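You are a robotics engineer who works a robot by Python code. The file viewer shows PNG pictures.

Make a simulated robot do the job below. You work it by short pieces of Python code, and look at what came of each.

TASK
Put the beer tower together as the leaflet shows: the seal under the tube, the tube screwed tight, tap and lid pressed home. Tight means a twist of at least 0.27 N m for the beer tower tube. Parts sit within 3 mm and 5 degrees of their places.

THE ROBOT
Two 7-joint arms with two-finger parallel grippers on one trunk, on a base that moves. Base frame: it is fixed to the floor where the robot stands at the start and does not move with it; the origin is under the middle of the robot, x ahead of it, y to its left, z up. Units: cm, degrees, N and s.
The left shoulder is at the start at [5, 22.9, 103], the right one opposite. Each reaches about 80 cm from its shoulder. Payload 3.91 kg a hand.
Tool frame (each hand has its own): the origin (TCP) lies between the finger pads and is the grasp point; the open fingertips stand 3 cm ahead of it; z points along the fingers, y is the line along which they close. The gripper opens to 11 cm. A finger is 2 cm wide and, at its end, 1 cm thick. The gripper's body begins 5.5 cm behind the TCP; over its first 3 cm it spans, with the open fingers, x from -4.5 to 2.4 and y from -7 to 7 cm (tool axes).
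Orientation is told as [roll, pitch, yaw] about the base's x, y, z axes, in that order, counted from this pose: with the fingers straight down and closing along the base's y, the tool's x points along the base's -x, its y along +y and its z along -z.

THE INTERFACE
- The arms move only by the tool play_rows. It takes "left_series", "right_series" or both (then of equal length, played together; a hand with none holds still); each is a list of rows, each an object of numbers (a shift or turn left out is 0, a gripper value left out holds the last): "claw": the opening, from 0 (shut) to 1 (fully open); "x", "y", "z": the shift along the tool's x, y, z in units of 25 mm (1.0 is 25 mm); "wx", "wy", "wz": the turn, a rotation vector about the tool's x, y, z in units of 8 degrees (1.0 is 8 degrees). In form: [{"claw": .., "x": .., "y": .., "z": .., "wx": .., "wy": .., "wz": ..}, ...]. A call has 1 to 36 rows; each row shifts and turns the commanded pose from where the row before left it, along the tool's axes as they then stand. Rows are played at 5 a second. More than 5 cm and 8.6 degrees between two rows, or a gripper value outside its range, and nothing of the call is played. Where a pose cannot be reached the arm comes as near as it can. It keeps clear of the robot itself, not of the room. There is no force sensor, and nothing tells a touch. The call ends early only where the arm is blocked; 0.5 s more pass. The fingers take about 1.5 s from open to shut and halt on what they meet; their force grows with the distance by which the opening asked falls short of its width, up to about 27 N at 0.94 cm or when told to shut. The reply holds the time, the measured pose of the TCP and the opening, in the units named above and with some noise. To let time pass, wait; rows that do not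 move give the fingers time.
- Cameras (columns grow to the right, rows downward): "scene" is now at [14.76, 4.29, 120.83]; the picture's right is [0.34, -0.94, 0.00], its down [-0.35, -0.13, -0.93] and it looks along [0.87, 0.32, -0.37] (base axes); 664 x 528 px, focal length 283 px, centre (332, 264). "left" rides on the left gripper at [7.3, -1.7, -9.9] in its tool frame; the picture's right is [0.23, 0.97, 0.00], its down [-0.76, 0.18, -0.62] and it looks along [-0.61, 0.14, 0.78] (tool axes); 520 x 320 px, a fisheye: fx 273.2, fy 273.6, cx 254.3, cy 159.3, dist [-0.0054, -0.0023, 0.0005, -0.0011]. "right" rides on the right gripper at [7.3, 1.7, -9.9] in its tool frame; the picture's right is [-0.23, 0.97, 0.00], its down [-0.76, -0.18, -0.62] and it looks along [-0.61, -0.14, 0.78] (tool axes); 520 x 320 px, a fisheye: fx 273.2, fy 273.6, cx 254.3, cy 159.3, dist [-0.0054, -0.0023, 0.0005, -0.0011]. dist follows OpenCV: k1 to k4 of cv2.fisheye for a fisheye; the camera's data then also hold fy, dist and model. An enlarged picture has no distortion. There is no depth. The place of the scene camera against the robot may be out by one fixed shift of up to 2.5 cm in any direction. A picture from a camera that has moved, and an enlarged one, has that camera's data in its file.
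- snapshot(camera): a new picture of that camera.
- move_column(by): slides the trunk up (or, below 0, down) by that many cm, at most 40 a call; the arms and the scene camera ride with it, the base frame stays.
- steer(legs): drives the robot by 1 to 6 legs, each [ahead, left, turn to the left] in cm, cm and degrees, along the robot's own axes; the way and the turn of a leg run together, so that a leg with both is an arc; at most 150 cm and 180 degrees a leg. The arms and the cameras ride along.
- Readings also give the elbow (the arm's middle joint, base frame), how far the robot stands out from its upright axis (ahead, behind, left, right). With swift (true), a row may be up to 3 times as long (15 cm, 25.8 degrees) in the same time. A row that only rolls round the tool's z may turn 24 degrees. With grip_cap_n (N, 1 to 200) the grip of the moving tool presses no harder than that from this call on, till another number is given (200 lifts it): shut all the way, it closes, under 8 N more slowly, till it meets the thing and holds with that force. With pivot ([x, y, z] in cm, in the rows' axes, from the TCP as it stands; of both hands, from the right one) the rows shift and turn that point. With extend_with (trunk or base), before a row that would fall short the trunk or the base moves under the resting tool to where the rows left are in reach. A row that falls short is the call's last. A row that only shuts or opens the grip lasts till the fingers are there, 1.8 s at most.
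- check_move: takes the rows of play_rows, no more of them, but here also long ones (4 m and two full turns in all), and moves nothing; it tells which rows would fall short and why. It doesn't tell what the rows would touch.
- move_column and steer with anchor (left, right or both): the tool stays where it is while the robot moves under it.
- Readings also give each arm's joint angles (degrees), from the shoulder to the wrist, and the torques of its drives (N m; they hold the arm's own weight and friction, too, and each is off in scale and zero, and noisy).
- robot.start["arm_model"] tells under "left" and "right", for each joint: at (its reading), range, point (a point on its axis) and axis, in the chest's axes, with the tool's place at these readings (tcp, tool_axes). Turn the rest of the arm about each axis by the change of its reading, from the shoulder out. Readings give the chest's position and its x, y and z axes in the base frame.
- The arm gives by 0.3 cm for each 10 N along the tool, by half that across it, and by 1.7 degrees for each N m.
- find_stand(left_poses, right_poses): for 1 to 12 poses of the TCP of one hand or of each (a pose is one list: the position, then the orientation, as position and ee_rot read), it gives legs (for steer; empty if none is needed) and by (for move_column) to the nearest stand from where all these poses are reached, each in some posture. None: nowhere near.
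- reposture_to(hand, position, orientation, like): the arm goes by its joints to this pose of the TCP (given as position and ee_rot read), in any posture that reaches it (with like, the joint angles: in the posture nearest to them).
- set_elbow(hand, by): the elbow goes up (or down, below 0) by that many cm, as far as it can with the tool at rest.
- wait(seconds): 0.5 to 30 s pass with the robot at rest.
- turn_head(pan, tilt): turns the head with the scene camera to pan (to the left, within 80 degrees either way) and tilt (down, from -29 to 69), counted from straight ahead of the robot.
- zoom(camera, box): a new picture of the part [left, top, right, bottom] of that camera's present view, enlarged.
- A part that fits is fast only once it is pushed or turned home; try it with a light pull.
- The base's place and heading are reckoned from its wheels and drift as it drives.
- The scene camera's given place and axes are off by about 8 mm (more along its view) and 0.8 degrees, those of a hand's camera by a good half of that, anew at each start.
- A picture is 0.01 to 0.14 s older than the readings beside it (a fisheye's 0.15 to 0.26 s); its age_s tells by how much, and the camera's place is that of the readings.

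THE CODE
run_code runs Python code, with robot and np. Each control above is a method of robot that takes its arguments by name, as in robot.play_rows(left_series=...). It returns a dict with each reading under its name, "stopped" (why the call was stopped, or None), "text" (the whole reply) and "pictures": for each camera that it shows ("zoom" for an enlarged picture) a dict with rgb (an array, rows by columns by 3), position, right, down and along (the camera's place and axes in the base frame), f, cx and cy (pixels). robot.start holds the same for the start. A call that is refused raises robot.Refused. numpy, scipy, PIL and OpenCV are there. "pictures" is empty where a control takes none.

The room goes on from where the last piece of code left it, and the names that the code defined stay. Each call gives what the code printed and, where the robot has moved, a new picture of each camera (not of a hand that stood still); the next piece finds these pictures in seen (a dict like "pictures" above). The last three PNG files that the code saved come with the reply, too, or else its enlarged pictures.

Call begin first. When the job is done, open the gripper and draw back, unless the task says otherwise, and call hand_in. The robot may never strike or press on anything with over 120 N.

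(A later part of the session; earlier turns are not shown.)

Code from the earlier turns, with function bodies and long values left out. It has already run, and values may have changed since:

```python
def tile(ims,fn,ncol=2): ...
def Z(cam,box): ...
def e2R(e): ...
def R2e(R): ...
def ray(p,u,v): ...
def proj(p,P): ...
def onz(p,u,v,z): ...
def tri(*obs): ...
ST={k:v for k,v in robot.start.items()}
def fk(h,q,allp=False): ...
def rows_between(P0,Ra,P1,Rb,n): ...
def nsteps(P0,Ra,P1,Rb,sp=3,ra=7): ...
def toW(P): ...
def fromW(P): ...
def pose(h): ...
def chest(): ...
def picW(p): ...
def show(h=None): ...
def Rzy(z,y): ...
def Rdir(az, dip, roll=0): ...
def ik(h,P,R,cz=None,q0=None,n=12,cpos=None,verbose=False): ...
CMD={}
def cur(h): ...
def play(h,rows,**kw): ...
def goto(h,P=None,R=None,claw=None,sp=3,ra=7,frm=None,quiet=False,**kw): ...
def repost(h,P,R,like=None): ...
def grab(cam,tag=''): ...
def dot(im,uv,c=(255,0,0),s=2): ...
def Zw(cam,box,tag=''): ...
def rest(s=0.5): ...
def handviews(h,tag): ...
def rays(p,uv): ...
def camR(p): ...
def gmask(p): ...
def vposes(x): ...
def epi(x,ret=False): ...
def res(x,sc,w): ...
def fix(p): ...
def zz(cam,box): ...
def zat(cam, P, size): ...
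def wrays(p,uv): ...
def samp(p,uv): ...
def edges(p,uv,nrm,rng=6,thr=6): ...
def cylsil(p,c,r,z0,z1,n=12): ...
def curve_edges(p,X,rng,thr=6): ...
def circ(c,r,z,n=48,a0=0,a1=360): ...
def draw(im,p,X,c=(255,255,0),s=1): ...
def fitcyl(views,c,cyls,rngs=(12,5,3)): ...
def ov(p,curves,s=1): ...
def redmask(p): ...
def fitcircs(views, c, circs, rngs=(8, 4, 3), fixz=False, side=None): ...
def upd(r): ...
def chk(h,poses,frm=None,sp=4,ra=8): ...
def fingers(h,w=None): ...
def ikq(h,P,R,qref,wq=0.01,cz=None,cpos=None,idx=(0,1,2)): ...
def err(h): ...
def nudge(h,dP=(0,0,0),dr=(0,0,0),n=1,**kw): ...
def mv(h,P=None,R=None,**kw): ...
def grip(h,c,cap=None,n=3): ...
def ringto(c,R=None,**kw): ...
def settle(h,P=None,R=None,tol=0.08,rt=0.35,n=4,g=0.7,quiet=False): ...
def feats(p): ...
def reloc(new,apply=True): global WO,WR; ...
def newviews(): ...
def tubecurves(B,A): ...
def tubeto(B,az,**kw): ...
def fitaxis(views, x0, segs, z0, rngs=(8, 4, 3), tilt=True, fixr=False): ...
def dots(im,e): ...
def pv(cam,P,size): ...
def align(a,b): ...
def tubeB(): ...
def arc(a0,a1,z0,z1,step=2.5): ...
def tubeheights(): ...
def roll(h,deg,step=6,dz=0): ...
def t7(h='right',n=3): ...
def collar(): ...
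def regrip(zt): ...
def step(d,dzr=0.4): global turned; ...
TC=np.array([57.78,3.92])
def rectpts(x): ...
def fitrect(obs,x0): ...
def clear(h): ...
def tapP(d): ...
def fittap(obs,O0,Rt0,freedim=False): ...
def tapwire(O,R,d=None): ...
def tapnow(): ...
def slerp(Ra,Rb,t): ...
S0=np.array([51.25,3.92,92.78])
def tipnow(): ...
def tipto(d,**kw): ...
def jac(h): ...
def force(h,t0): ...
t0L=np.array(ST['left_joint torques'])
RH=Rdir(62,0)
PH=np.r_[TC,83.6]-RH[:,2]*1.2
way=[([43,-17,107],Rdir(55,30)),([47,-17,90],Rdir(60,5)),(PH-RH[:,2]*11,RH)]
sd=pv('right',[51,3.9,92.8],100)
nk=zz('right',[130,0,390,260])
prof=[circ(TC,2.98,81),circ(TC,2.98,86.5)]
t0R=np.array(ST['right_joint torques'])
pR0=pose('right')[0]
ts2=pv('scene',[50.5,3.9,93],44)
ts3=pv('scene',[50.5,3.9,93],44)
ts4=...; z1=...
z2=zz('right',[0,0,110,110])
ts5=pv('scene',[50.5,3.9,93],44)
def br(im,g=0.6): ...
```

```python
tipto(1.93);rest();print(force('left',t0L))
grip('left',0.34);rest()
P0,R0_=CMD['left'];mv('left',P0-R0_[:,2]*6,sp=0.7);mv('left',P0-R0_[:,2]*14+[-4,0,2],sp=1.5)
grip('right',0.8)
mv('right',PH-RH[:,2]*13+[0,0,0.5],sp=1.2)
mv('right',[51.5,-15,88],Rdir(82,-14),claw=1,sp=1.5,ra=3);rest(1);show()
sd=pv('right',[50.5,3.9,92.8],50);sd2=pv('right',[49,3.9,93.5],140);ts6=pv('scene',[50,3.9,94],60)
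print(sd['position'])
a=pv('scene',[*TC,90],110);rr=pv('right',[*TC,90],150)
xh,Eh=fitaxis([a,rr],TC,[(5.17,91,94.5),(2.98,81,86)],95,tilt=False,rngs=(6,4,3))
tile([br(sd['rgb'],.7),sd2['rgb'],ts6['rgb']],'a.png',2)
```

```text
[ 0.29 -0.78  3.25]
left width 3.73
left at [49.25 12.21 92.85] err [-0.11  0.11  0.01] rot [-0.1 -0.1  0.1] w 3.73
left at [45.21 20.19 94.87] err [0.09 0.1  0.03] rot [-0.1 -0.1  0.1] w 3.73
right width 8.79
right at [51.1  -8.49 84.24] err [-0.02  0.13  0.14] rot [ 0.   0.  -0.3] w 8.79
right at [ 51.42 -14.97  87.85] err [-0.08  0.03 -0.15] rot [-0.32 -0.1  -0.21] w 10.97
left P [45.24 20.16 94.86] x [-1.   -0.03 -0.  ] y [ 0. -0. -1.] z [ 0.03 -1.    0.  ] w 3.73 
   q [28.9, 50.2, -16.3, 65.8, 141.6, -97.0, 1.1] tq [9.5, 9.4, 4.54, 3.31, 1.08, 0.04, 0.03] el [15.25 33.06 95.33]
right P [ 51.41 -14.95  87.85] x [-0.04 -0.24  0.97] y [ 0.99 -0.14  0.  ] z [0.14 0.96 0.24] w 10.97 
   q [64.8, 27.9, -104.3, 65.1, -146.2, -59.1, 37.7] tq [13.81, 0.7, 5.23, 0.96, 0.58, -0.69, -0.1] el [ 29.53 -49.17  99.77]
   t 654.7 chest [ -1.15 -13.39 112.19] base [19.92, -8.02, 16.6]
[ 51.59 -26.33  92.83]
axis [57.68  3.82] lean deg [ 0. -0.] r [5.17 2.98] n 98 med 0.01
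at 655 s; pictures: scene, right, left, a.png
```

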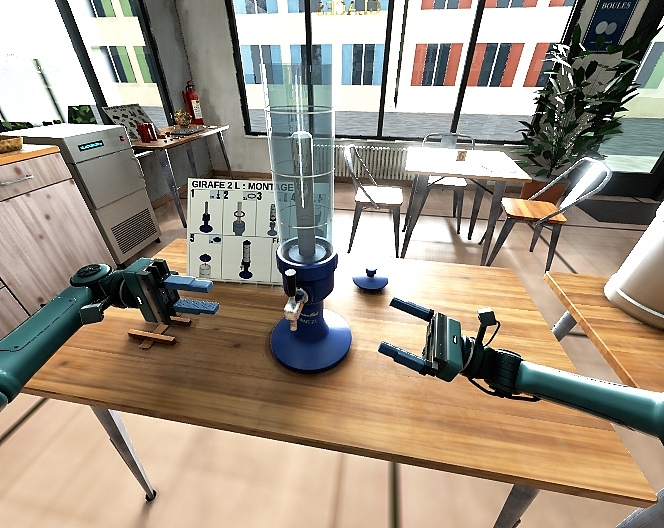

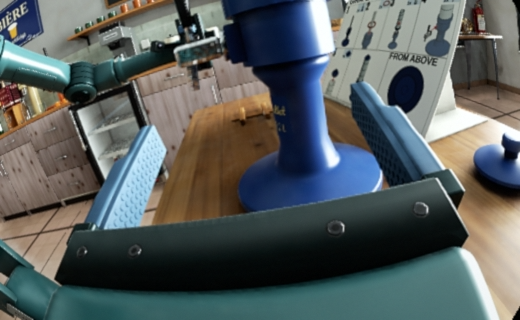

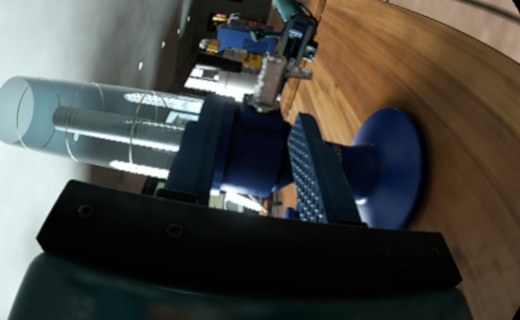

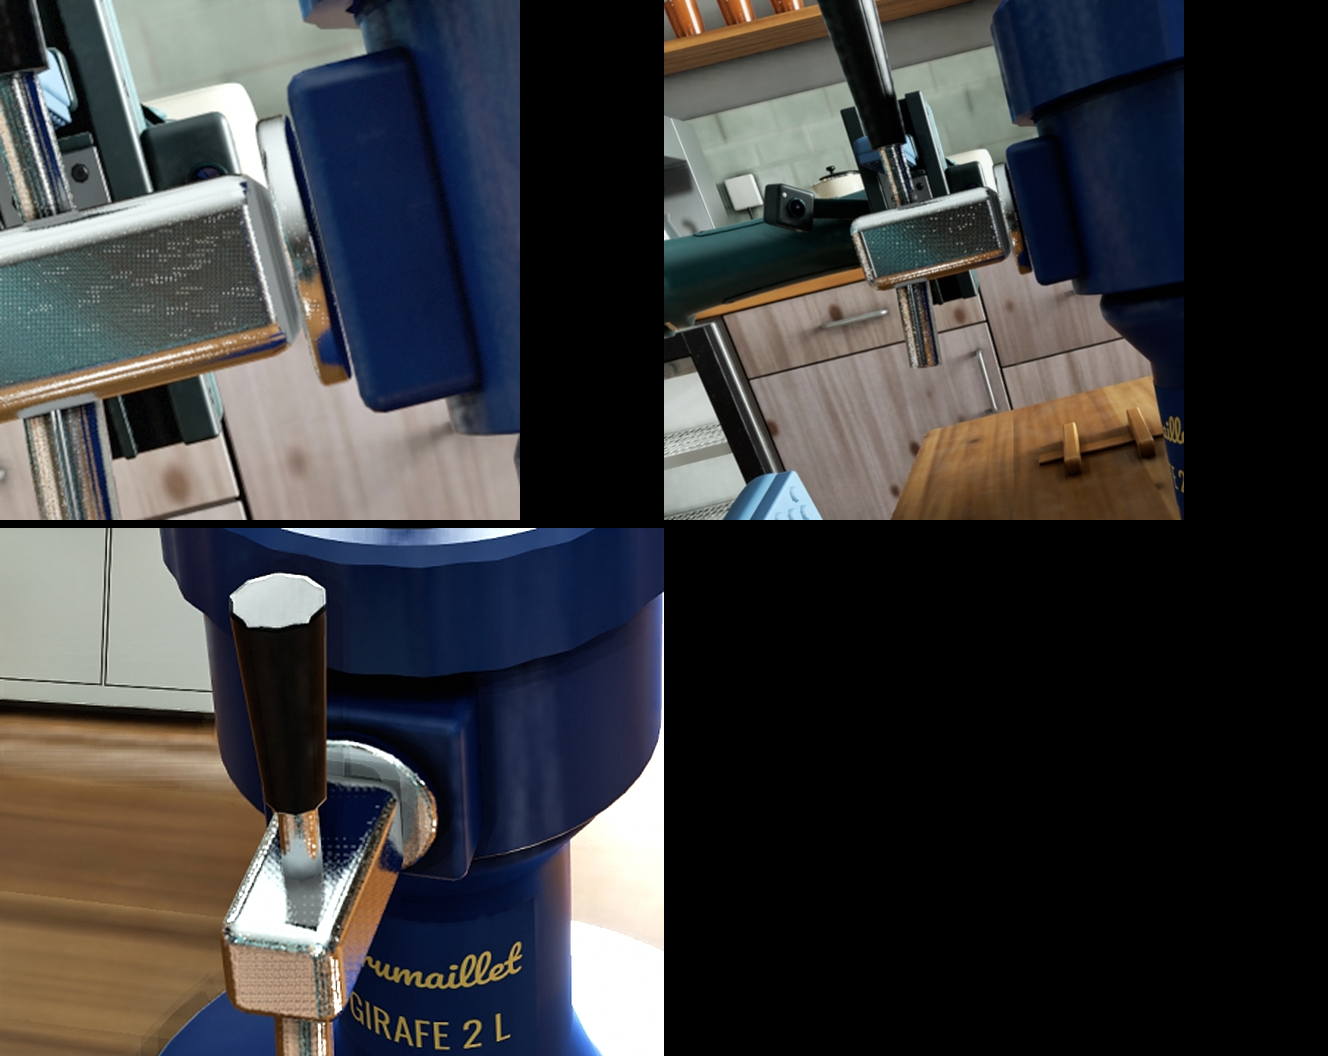

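```python
mv('right',[47,-30,92],Rdir(55,10),sp=2,ra=4)
r=mv('right',[45,-43,100],Rdir(20,30),sp=2,ra=4)
r=mv('left',[42,22,104],Rdir(-60,0,60),claw=1,sp=2,ra=4);show()
upd(robot.steer(legs=[[13,14,0]]));upd(robot.turn_head(pan=-5,tilt=30));rest(1.5)
for h in('left','right'): CMD[h]=pose(h)
x_=reloc([zz('left',[40,0,240,200]),zz('left',[160,0,360,200]),zz('right',[0,0,200,200]),zz('scene',[130,130,390,390])])
show()
LD=np.array([84.5,-8.5,76.5])
la=pv('scene',LD,50);lr=pv('right',LD,80)
tile([la['rgb'],lr['rgb']],'a.png',2)
```

```text
right at [ 46.91 -29.91  92.03] err [-0.09  0.09  0.03] rot [ 0.04 -0.11 -0.09] w 10.97
right at [ 45.   -42.9   99.87] err [-0.    0.1  -0.13] rot [ 0.08 -0.08  0.19] w 10.97
left at [ 42.04  22.13 104.16] err [0.04 0.13 0.16] rot [ 0.18 -0.13  0.05] w 10.99
left P [ 42.04  22.13 104.16] x [-0.75 -0.44  0.5 ] y [-0.43 -0.25 -0.87] z [ 0.5  -0.87 -0.  ] w 10.99 
   q [-8.4, 59.0, 21.6, 101.8, 142.2, -62.0, 48.1] tq [5.7, 10.81, 5.26, 2.27, 0.97, 0.26, -0.02] el [ 3.45 36.56 96.59]
right P [ 45.   -42.92  99.85] x [0.47 0.17 0.87] y [ 0.35 -0.94 -0.  ] z [ 0.81  0.3  -0.5 ] w 10.97 
   q [47.1, 89.5, -53.2, 131.7, -131.0, 33.0, 43.4] tq [6.04, 6.05, 5.84, 0.31, -0.28, -0.54, -0.09] el [  6.1  -67.47 111.88]
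   t 662.5 chest [ -1.15 -13.39 112.14] base [19.92, -8.02, 16.6]
reloc n 2010 [426 711 321 552] x [-0.27  0.18 -0.11  0.    0.01 -0.76] med 0.31
left P [ 55.01  36.77 103.98] x [-0.76 -0.43  0.5 ] y [-0.43 -0.24 -0.87] z [ 0.49 -0.87 -0.  ] w 10.99 
   q [-8.3, 58.9, 21.5, 101.7, 142.3, -62.1, 48.0] tq [5.29, 11.42, 5.52, 2.58, 0.92, 0.36, 0.03] el [16.67 51.44 96.57]
right P [ 57.54 -28.28 100.01] x [0.47 0.17 0.87] y [ 0.34 -0.94 -0.  ] z [ 0.81  0.3  -0.5 ] w 10.97 
   q [47.1, 89.5, -53.2, 131.7, -131.0, 33.0, 43.4] tq [5.89, 6.36, 5.82, 0.29, -0.28, -0.56, -0.09] el [ 18.39 -52.68 111.76]
   t 667.1 chest [ 11.6    1.64 112.17] base [28.42, 9.49, 16.8]
at 667 s; pictures: scene, right, left, a.png
```

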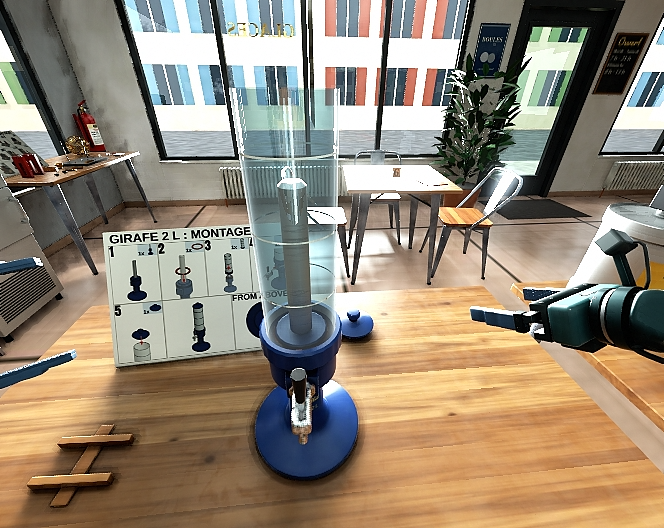

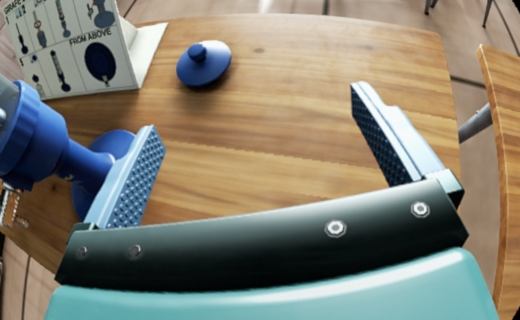

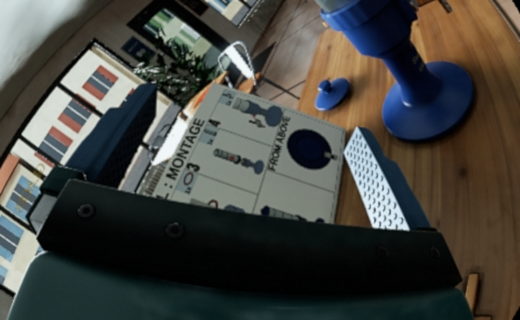

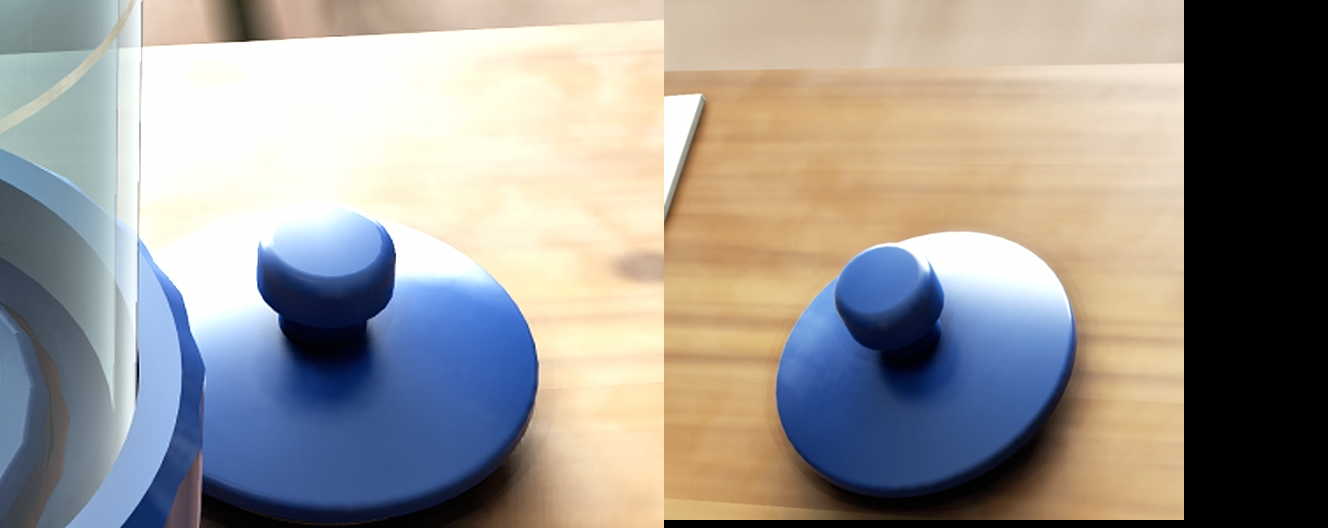

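```python
kt,e=tri((la,326,240),(lr,214,280));print(kt,e)
LC=kt[:2].copy()
RK=Rdir(22,45)
ikq('right',np.r_[LC,79]-RK[:,2]*2,RK,[50,10,-30,60,-130,60,30],wq=.001)
chk('right',[(np.r_[LC,88]-RK[:,2]*6,RK),(np.r_[LC,79]-RK[:,2]*2,RK)])
r=mv('right',np.r_[LC,86]-RK[:,2]*7,RK,claw=0.55,sp=1.5,ra=3);rest(1);show('right');clear('right')
lr2=pv('right',np.r_[LC,77],150);ll=pv('left',np.r_[LC,77],60)
lv=[la,lr,lr2,ll]
xk=fitcyl(lv,LC,[(1.5,kt[2]-1.2,kt[2]-.4)],rngs=(12,6,3))
xl=fitcircs(lv,xk[:2],[(5.25,75.6)],side=['far'],rngs=(14,6,3))
cl=[circ(xl,xl[2],xl[3]),circ(xk,xk[2],kt[2]-.3),circ(xk,xk[2],kt[2]-1.3)]
tile([ov(p,cl) for p in lv],'a.png',2)
```

```text
[82.34 -7.91 79.14] [0.005375382155072366, 0.005375382155056203]
  ik err 0.00 [  48.    7.  -35.   56. -151.   50.    1.] elbow [ 41. -24.  93.]
every row is in reach
right at [77.92 -9.79 90.92] err [ 0.16 -0.03 -0.03] rot [-0.15 -0.38 -0.34] w 6.06
right P [77.75 -9.81 90.84] x [0.65 0.26 0.71] y [ 0.37 -0.93  0.  ] z [ 0.66  0.26 -0.7 ] w 6.06 
   q [64.7, 27.3, -63.8, 78.3, -133.7, 56.5, 26.3] tq [14.64, 0.76, 6.01, 2.77, -0.13, -0.62, -0.13] el [ 42.56 -34.11 100.51]
   t 673.0 chest [ 11.6    1.64 112.2 ] base [28.42, 9.49, 16.8]
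  arm-to-axis min 20.2 at [ 65.22 -14.86 104.29]
fit [82.3  -7.94  1.68] n 96 med 0.03
fit [82.24 -7.89  5.26 75.95] n 100 med 0.015
at 673 s; pictures: scene, right, a.png
```

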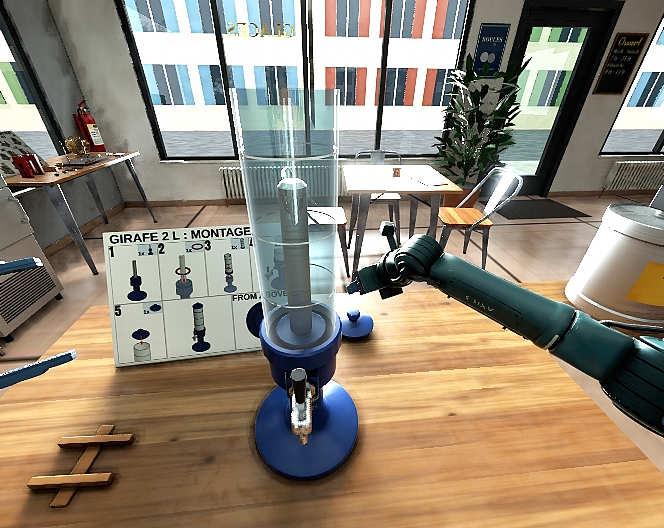

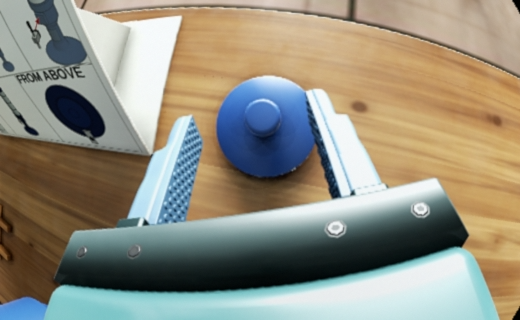

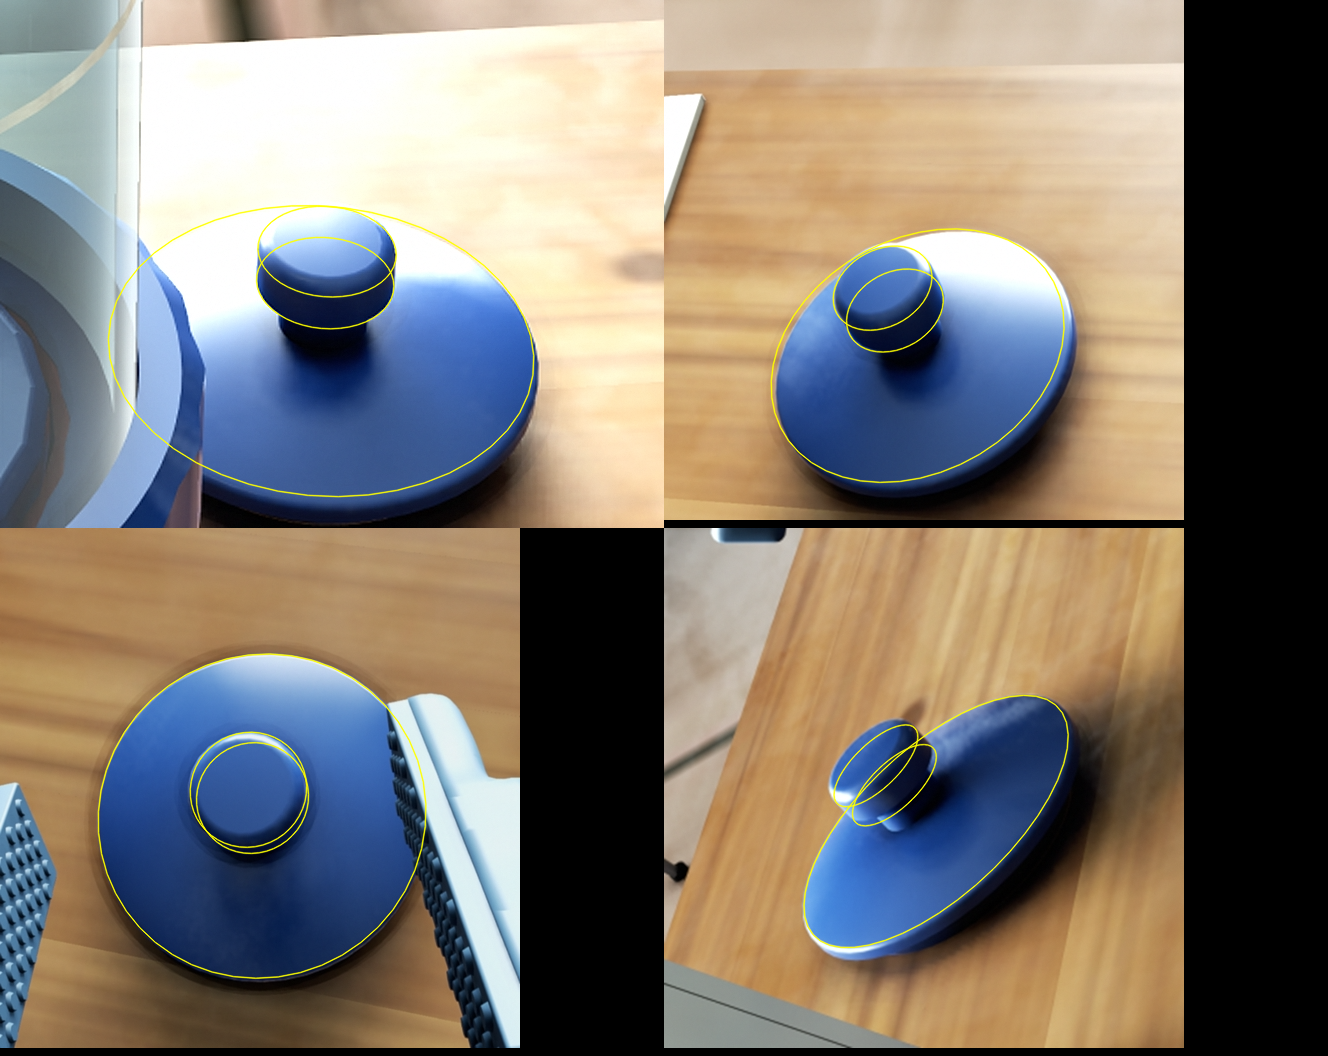

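```python
LC=np.array([82.29,-7.92]);PK=np.r_[LC,78.5]-RK[:,2]*2.1
mv('right',PK+[0,0,3],RK,claw=0.47,sp=1.2);settle('right',n=2,g=0.5)
mv('right',PK,RK,sp=0.5);settle('right',n=3,g=0.5);show('right')
lr2=pv('right',np.r_[LC,77],240);ll=pv('left',np.r_[LC,78],60)
cl=[circ(LC,5.3,75.8),circ(LC,1.68,78.85)]
tile([ov(p,cl+fingers('right')) for p in(lr2,ll)],'a.png',2)
```

```text
right at [81.19 -8.71 82.74] err [ 0.28 -0.23 -0.24] rot [-0.09 -0.15 -0.2 ] w 5.13
right settled 2 [80.99 -8.51 82.96] err [ 0.08 -0.03 -0.02] rot [-0.03 -0.12  0.07] w 5.13
right at [81.02 -8.51 80.21] err [ 0.11 -0.03  0.23] rot [-0.03 -0.12  0.07] w 5.13
right settled 3 [80.89 -8.48 79.9 ] err [-0.02 -0.   -0.08] rot [-0.03 -0.12  0.07] w 5.13
right P [80.89 -8.48 79.9 ] x [0.65 0.27 0.71] y [ 0.38 -0.93  0.  ] z [ 0.66  0.27 -0.71] w 5.13 
   q [59.3, 17.0, -66.4, 56.0, -134.7, 40.6, 18.5] tq [15.74, -0.3, 4.47, 2.97, -0.09, -0.6, -0.08] el [ 42.85 -28.87  97.33]
   t 684.6 chest [ 11.6    1.64 112.2 ] base [28.42, 9.49, 16.8]
at 685 s; pictures: scene, right, a.png
```

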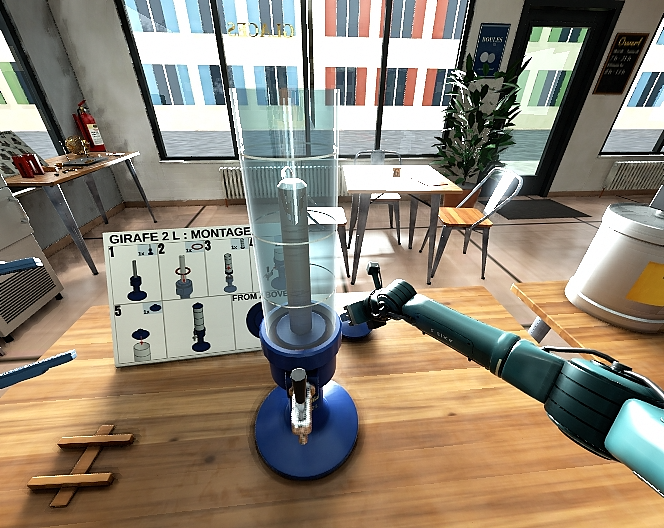

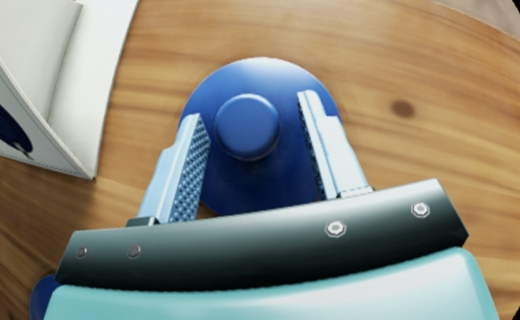

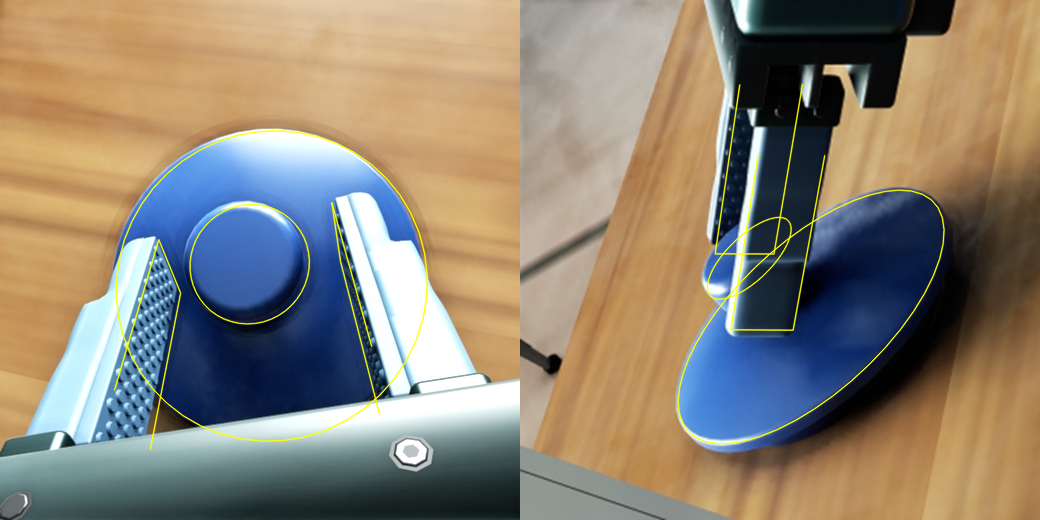

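```python
grip('right',0,cap=6);grip('right',0,cap=200);rest()
P,R=pose('right');LB=R.T@(np.r_[LC,74]-P);LB[1]=0;LA=R.T@np.array([0,0,1.]);print(LB,LA)
def lidcurves(B,A):
    A=A/np.linalg.norm(A);e1=np.cross(A,[1,0,0]);e1/=np.linalg.norm(e1);e2=np.cross(A,e1);t=np.linspace(0,2*np.pi,60)
    return [B+A*h+r*(np.outer(np.cos(t),e1)+np.outer(np.sin(t),e2)) for r,h in((5.3,1.8),(5.3,1.25),(4.6,0))]
def lidnow():
    P,R=pose('right');return P+R@LB,R@LA
mv('right',PK+[0,0,3],sp=0.7)
mv('right',[74,-18,98],sp=1.8);clear('right')
mv('right',[66,-22,112],sp=1.8);clear('right');rest();show('right')
upd(robot.move_column(by=13));rest(1)
for h in('left','right'): CMD[h]=pose(h)
show()
B,A_=lidnow();lr2=pv('right',B+A_*3,240);ls=pv('scene',B+A_*2,100)
tile([ov(p,lidcurves(B,A_)) for p in(lr2,ls)],'a.png',2)
```

```text
right width 3.32
right width 3.23
[-3.28  0.    5.36] [ 0.71  0.   -0.71]
right at [80.98 -8.47 83.02] err [0.07 0.01 0.04] rot [-0.    0.   -0.06] w 3.23
right at [ 73.77 -18.15  97.9 ] err [-0.23 -0.15 -0.1 ] rot [-0.    0.   -0.06] w 3.23
  arm-to-axis min 26.5 at [ 68.44 -20.34 103.73]
right at [ 65.98 -22.18 112.13] err [-0.02 -0.18  0.13] rot [-0.    0.   -0.06] w 3.23
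  arm-to-axis min 27.5 at [ 65.94 -22.29 111.96]
right P [ 66.03 -22.16 112.1 ] x [0.66 0.26 0.71] y [ 0.37 -0.93  0.  ] z [ 0.66  0.26 -0.71] w 3.23 
   q [78.7, 53.8, -49.7, 106.2, -107.6, 80.9, 23.9] tq [11.59, 0.59, 6.17, 0.12, -0.32, -0.71, -0.09] el [ 35.77 -45.69 109.7 ]
   t 695.3 chest [ 11.61   1.64 112.15] base [28.42, 9.49, 16.8]
left P [ 55.11  36.78 117.07] x [-0.76 -0.43  0.5 ] y [-0.43 -0.24 -0.87] z [ 0.49 -0.87 -0.  ] w 10.99 
   q [-8.2, 58.9, 21.5, 101.8, 142.2, -62.0, 48.2] tq [5.24, 11.63, 5.56, 2.68, 0.92, 0.34, 0.0] el [ 16.61  51.73 109.73]
right P [ 66.2  -22.11 125.04] x [0.66 0.26 0.71] y [ 0.37 -0.93  0.  ] z [ 0.66  0.26 -0.71] w 3.23 
   q [79.3, 53.9, -50.3, 106.1, -107.4, 80.7, 24.1] tq [12.06, 0.83, 6.21, 0.08, -0.3, -0.68, -0.09] el [ 35.64 -45.57 122.84]
   t 698.5 chest [ 11.77   1.75 125.04] base [28.42, 9.49, 16.8]
at 699 s; pictures: scene, right, left, a.png
```

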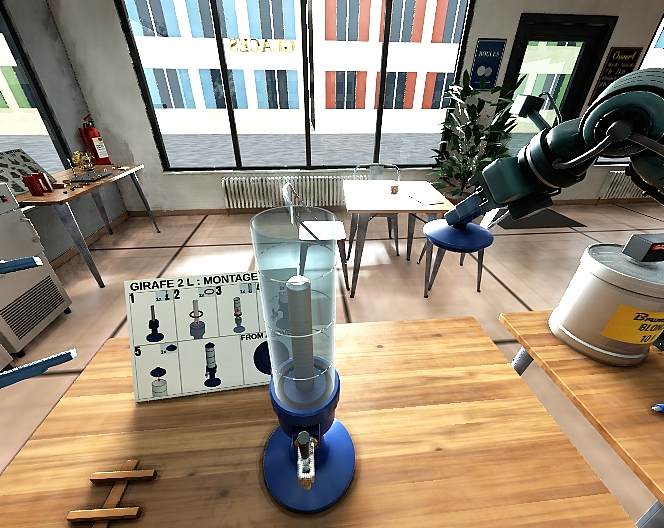

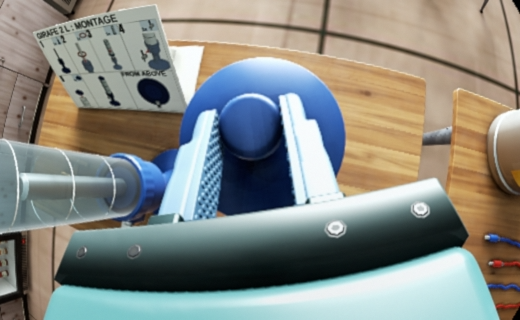

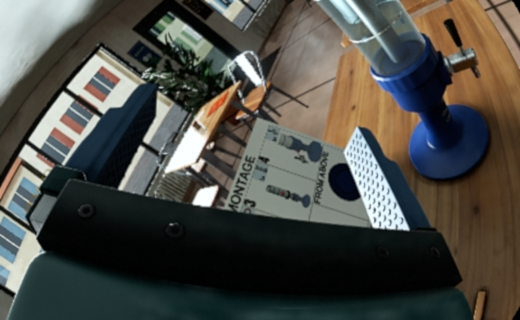

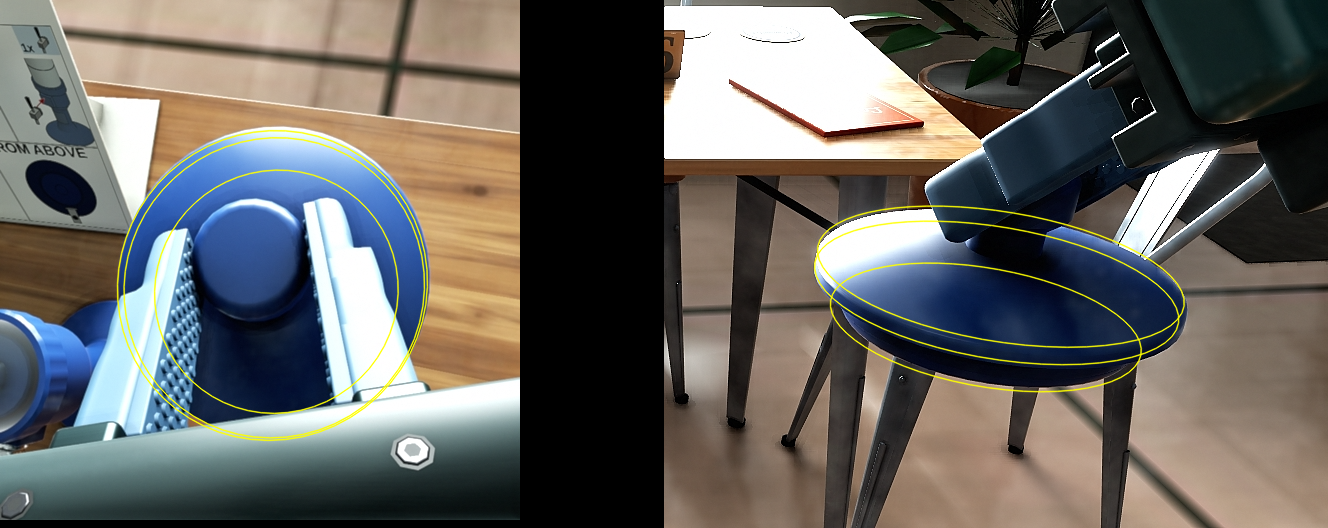

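```python
RO=Rdir(-72,-14)
chk('left',[([53,22,125],RO)])
r=mv('left',[53,22,125],RO,sp=1.5,ra=4);upd(robot.turn_head(pan=2,tilt=22));rest(1);show('left')
ra_=pv('scene',[*TC,126],130);rl=pv('left',[*TC,126],150)
xg,Eg=fitaxis([ra_,rl],TC,[(5.0,121,126.8)],127,tilt=False,rngs=(8,4,3))
cu=[circ(xg,5,127.2)]
tile([dots(ov(ra_,cu),Eg[0]),dots(ov(rl,cu),Eg[1])],'a.png',2)
```

```text
every row is in reach
left at [ 52.96  22.01 124.87] err [-0.04  0.01 -0.13] rot [ 0.27  0.14 -0.36] w 10.99
left P [ 52.95  22.04 124.88] x [-0.07  0.23  0.97] y [-0.95 -0.3  -0.  ] z [ 0.3  -0.92  0.24] w 10.99 
   q [9.9, 52.0, 3.2, 119.2, 142.7, -46.7, 116.8] tq [6.58, 7.98, 4.72, 2.51, 0.68, 0.49, -0.01] el [ 22.22  49.14 107.05]
   t 704.2 chest [ 11.78   1.63 125.1 ] base [28.42, 9.49, 16.8]
axis [57.62  3.94] lean deg [0. 0.] r [5.02] n 52 med 0.009
at 704 s; pictures: scene, left, a.png
```

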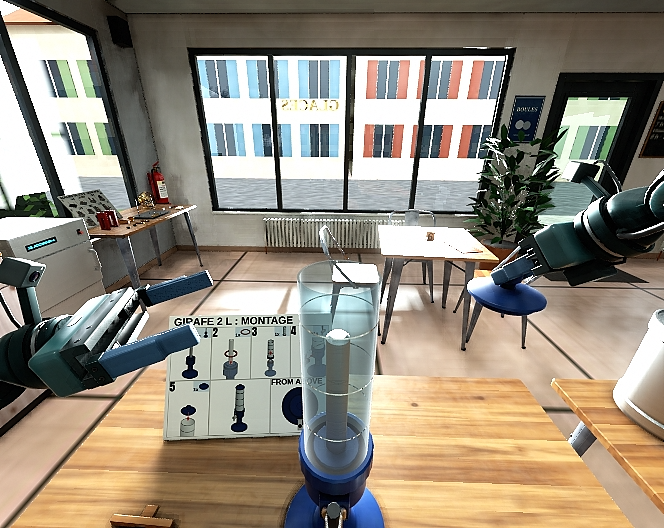

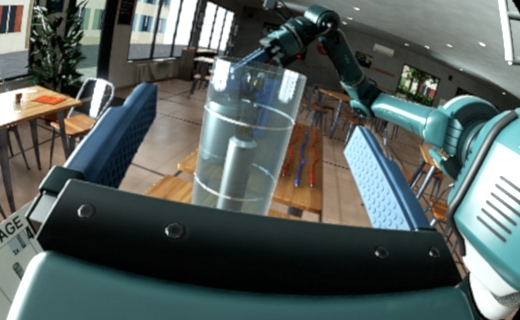

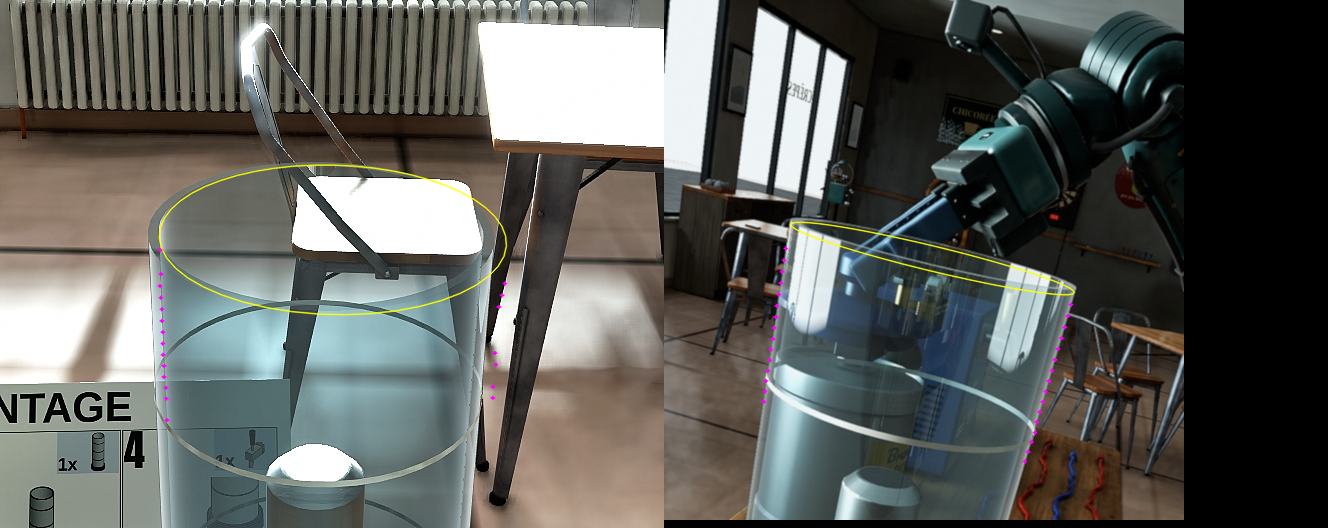

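```python
xg,Eg=fitaxis([ra_,rl],[57.55,4.26],[(5.0,121,126.8)],127,tilt=False,rngs=(4,3),fixr=True)
TT=xg[:2].copy()
LUC=align(LA,RK.T@np.array([0,0,1.]))
RD=Rdir(40,45)
def lidto(B,R=None,**kw):
    R=RD@LUC if R is None else R
    return mv('right',np.array(B,float)-R@LB,R,**kw)
chk('right',[(np.array([62,-14,130.5])-RD@LB,RD),(np.r_[TT,130]-RD@LB,RD),(np.r_[TT,125.5]-RD@LB,RD)])
r=lidto([63,-15,130],sp=1.5,ra=3)
if not r['extra']: r=lidto([*TT,130],sp=1.5)
if not r['extra']: r=lidto([*TT,128.2],sp=0.6)
settle('right',n=3,g=0.5);show('right')
ra_=pv('scene',[*TC,128],120);rl=pv('left',[*TC,128],140)
B,A_=lidnow();cu=[circ(TT,5,127.25)]+lidcurves(B,A_)
tile([ra_['rgb'],br(rl['rgb'],.7),ov(ra_,cu),ov(rl,cu)],'a.png',2)
```

```text
axis [57.56  4.26] lean deg [0. 0.] r [5.] n 64 med 0.032
every row is in reach
right at [ 61.75 -16.01 136.1 ] err [-0.13 -0.07 -0.01] rot [ 0.06 -0.08  0.04] w 3.23
right at [ 56.44   3.28 135.9 ] err [-0.   -0.04 -0.21] rot [ 0.06 -0.08 -0.06] w 3.23
right at [ 56.47   3.13 134.23] err [ 0.03 -0.19 -0.08] rot [ 0.06 -0.08 -0.06] w 3.23
right settled 3 [ 56.39   3.24 134.34] err [-0.05 -0.08  0.03] rot [ 0.12 -0.03  0.01] w 3.23
right P [ 56.39   3.24 134.34] x [0.54 0.45 0.71] y [ 0.64 -0.77 -0.  ] z [ 0.54  0.46 -0.71] w 3.23 
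   q [99.6, 19.9, -56.4, 104.6, -103.6, 91.0, 42.5] tq [12.49, 0.31, 5.66, -1.34, -0.54, -0.57, -0.09] el [ 45.6  -30.72 131.13]
   t 715.2 chest [ 11.78   1.63 125.1 ] base [28.42, 9.49, 16.8]
at 715 s; pictures: scene, right, a.png
```

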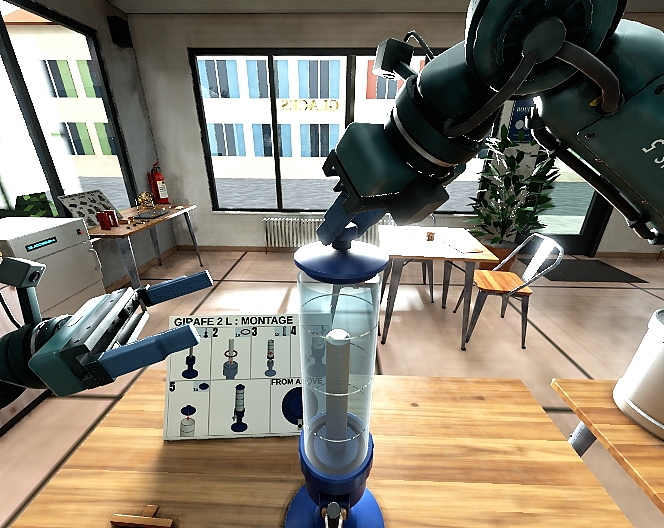

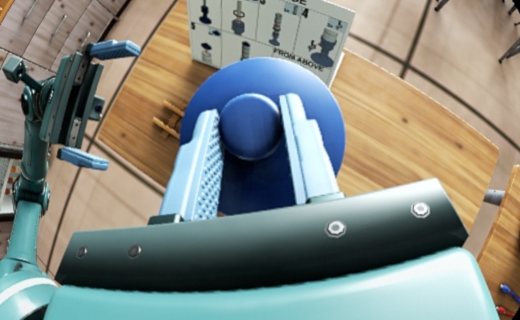

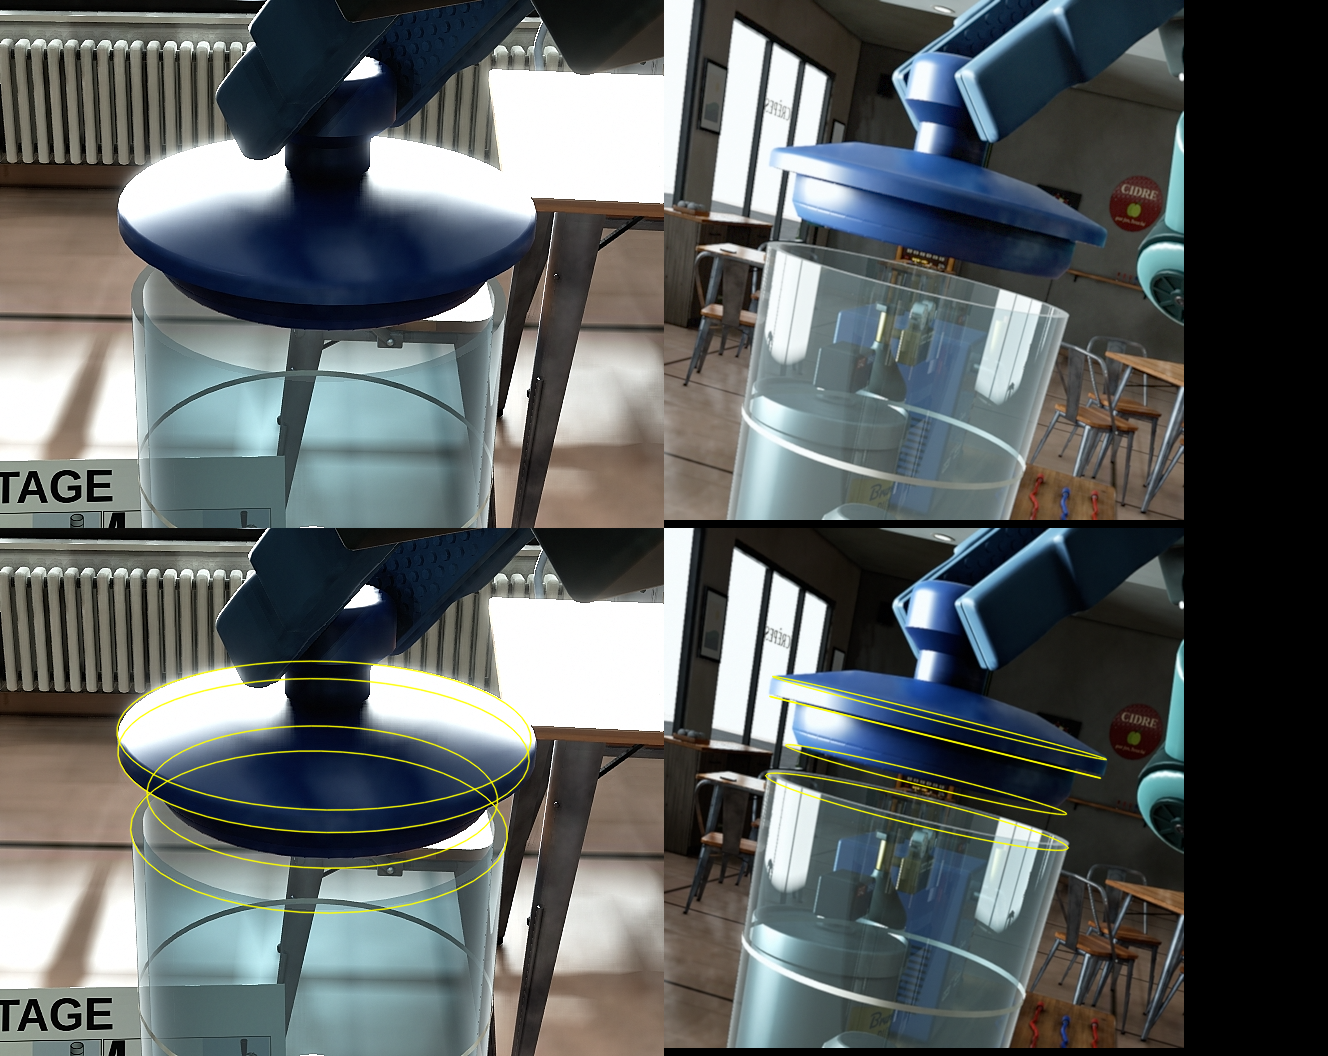

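```python
TL_=TT+[0.07,0.11]
lidto([*TL_,127.6],sp=0.3);settle('right',n=4,g=0.5,tol=0.07)
ra_=pv('scene',[*TC,128],120);rl=pv('left',[*TC,128],140)
t0R=np.mean([rest()['right_joint torques'] for _ in range(2)],0)
for zb in np.arange(127.35,125.2,-0.2):
    lidto([*TL_,zb],quiet=True);rest(0.6);B,A_=lidnow();F=force('right',t0R)
    print('%.2f'%zb,B,'F',F,'rot',err('right')[1])
    if F[2]<-6 or B[2]-zb>0.3: break
ra2=pv('scene',[*TC,128],120);rl2=pv('left',[*TC,128],140)
tile([ra_['rgb'],br(rl['rgb'],.7),ra2['rgb'],br(rl2['rgb'],.7)],'a.png',2)
```

```text
right at [ 56.4    3.51 133.86] err [-0.11  0.08  0.15] rot [ 0.06 -0.08 -0.06] w 3.23
right settled 4 [ 56.56   3.29 133.66] err [ 0.05 -0.14 -0.05] rot [ 0.12 -0.03  0.01] w 3.23
127.35 [ 57.73   4.4  127.35] F [-0.2  -0.22  0.31] rot [ 0.12 -0.03  0.01]
127.15 [ 57.65   4.31 127.13] F [ 0.01 -0.23  0.18] rot [ 0.12 -0.03  0.01]
126.95 [ 57.53   4.28 126.89] F [ 0.44 -1.17 -1.14] rot [ 0.13 -0.15  0.14]
126.75 [ 57.63   4.42 126.79] F [ 1.92 -1.47  0.59] rot [0.22 0.18 0.12]
126.55 [ 57.61   4.46 126.62] F [ 0.59 -0.65 -0.12] rot [ 0.01 -0.12 -0.03]
126.35 [ 57.69   4.43 126.45] F [ 0.15 -0.31  0.2 ] rot [ 0.01 -0.12 -0.03]
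126.15 [ 57.65   4.23 126.23] F [ 1.07 -1.47 -0.09] rot [ 0.06 -0.08  0.04]
125.95 [ 57.7    4.38 126.14] F [-0.48 -0.98 -3.12] rot [ 0.13 -0.15  0.14]
125.75 [ 57.71   4.37 126.13] F [-1.16 -2.42 -7.4 ] rot [ 0.32 -0.38  0.14]
at 733 s; pictures: scene, right, a.png
```

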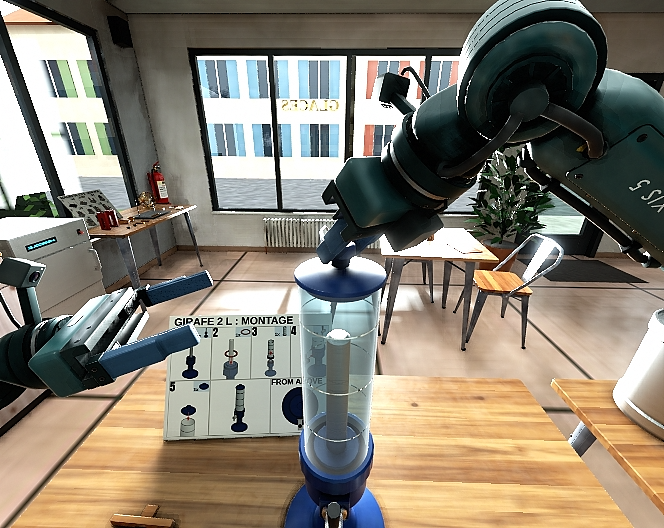

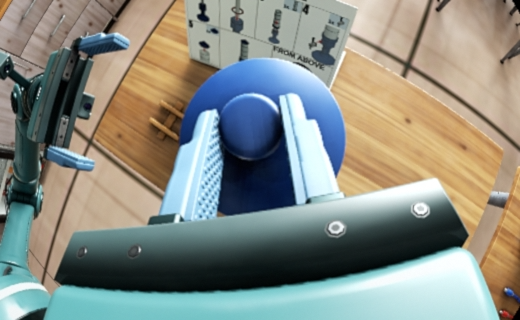

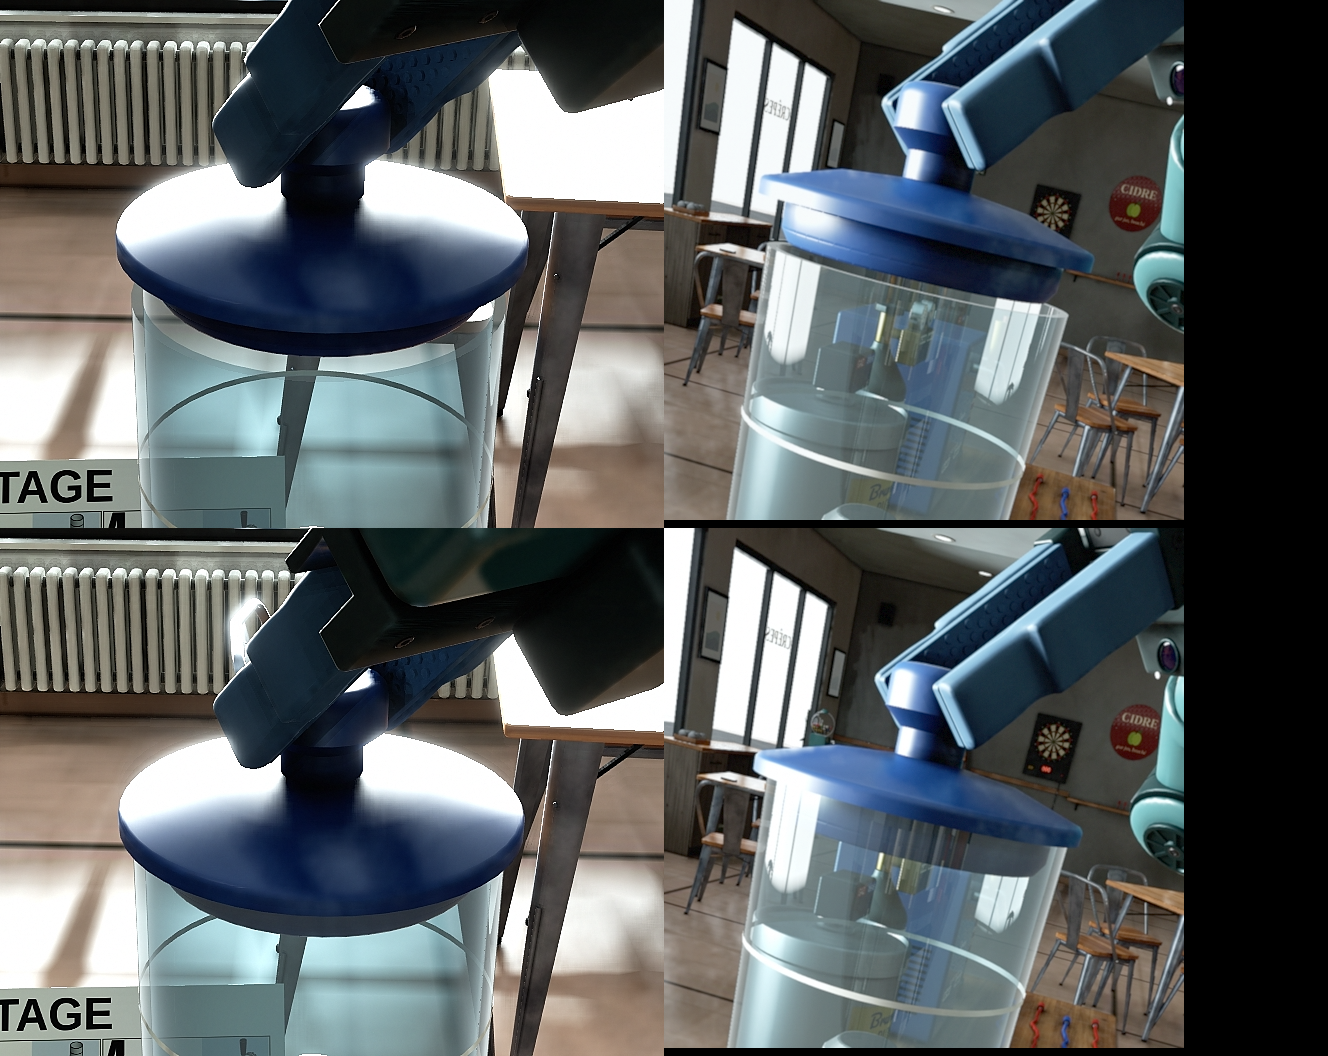

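```python
xy=TL_.copy()
for k in range(10):
    xy-=np.clip(F[:2]*0.025,-0.08,0.08);zb-=0.13
    lidto([*xy,zb],quiet=True);rest(0.6);B,A_=lidnow();F=force('right',t0R)
    print('%.2f'%zb,xy,B,'F',F,'rot',err('right')[1])
    if F[2]<-21 or np.linalg.norm(F[:2])>6: break
rl3=pv('left',[*TC,127.5],110);zlow=zb;xylow=xy.copy()
for zt in np.arange(zb+0.25,126.75,0.15):
    f=np.clip((zt-zlow)/(126.1-zlow),0,1);xy=xylow+(TL_+[0.04,0]-xylow)*f
    lidto([*xy,zt],quiet=True);rest(0.6);B,A_=lidnow();F=force('right',t0R)
    print('%.2f'%zt,B,'F',F)
    if F[2]>4: break
rl4=pv('left',[*TC,127.5],110)
tile([br(rl3['rgb'],.7),br(rl4['rgb'],.7)],'a.png',2)
```

```text
125.62 [57.66  4.43] [ 57.72   4.37 126.13] F [ 0.32 -0.72 -8.65] rot [ 0.27 -0.43  0.07]
125.49 [57.65  4.45] [ 57.64   4.49 126.19] F [  1.19  -1.43 -12.54] rot [ 0.45 -0.54  0.04]
125.36 [57.62  4.49] [ 57.66   4.53 126.18] F [ -0.93  -1.25 -27.71] rot [ 0.84 -0.99  0.14]
125.61 [ 57.49   4.54 126.06] F [ -2.79  -1.37 -37.22]
125.76 [ 57.49   4.53 126.06] F [ -2.46  -1.37 -34.75]
125.91 [ 57.47   4.53 126.05] F [ -0.12  -0.88 -30.11]
126.06 [ 57.46   4.52 126.06] F [  0.47  -0.61 -28.36]
126.21 [ 57.45   4.51 126.05] F [ -1.1   -2.45 -24.96]
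126.36 [ 57.44   4.5  126.05] F [ -0.32  -0.65 -21.25]
126.51 [ 57.42   4.46 126.05] F [  0.38  -2.16 -17.11]
126.66 [ 57.41   4.47 126.05] F [  0.76  -2.36 -15.3 ]
at 745 s; pictures: scene, a.png
```

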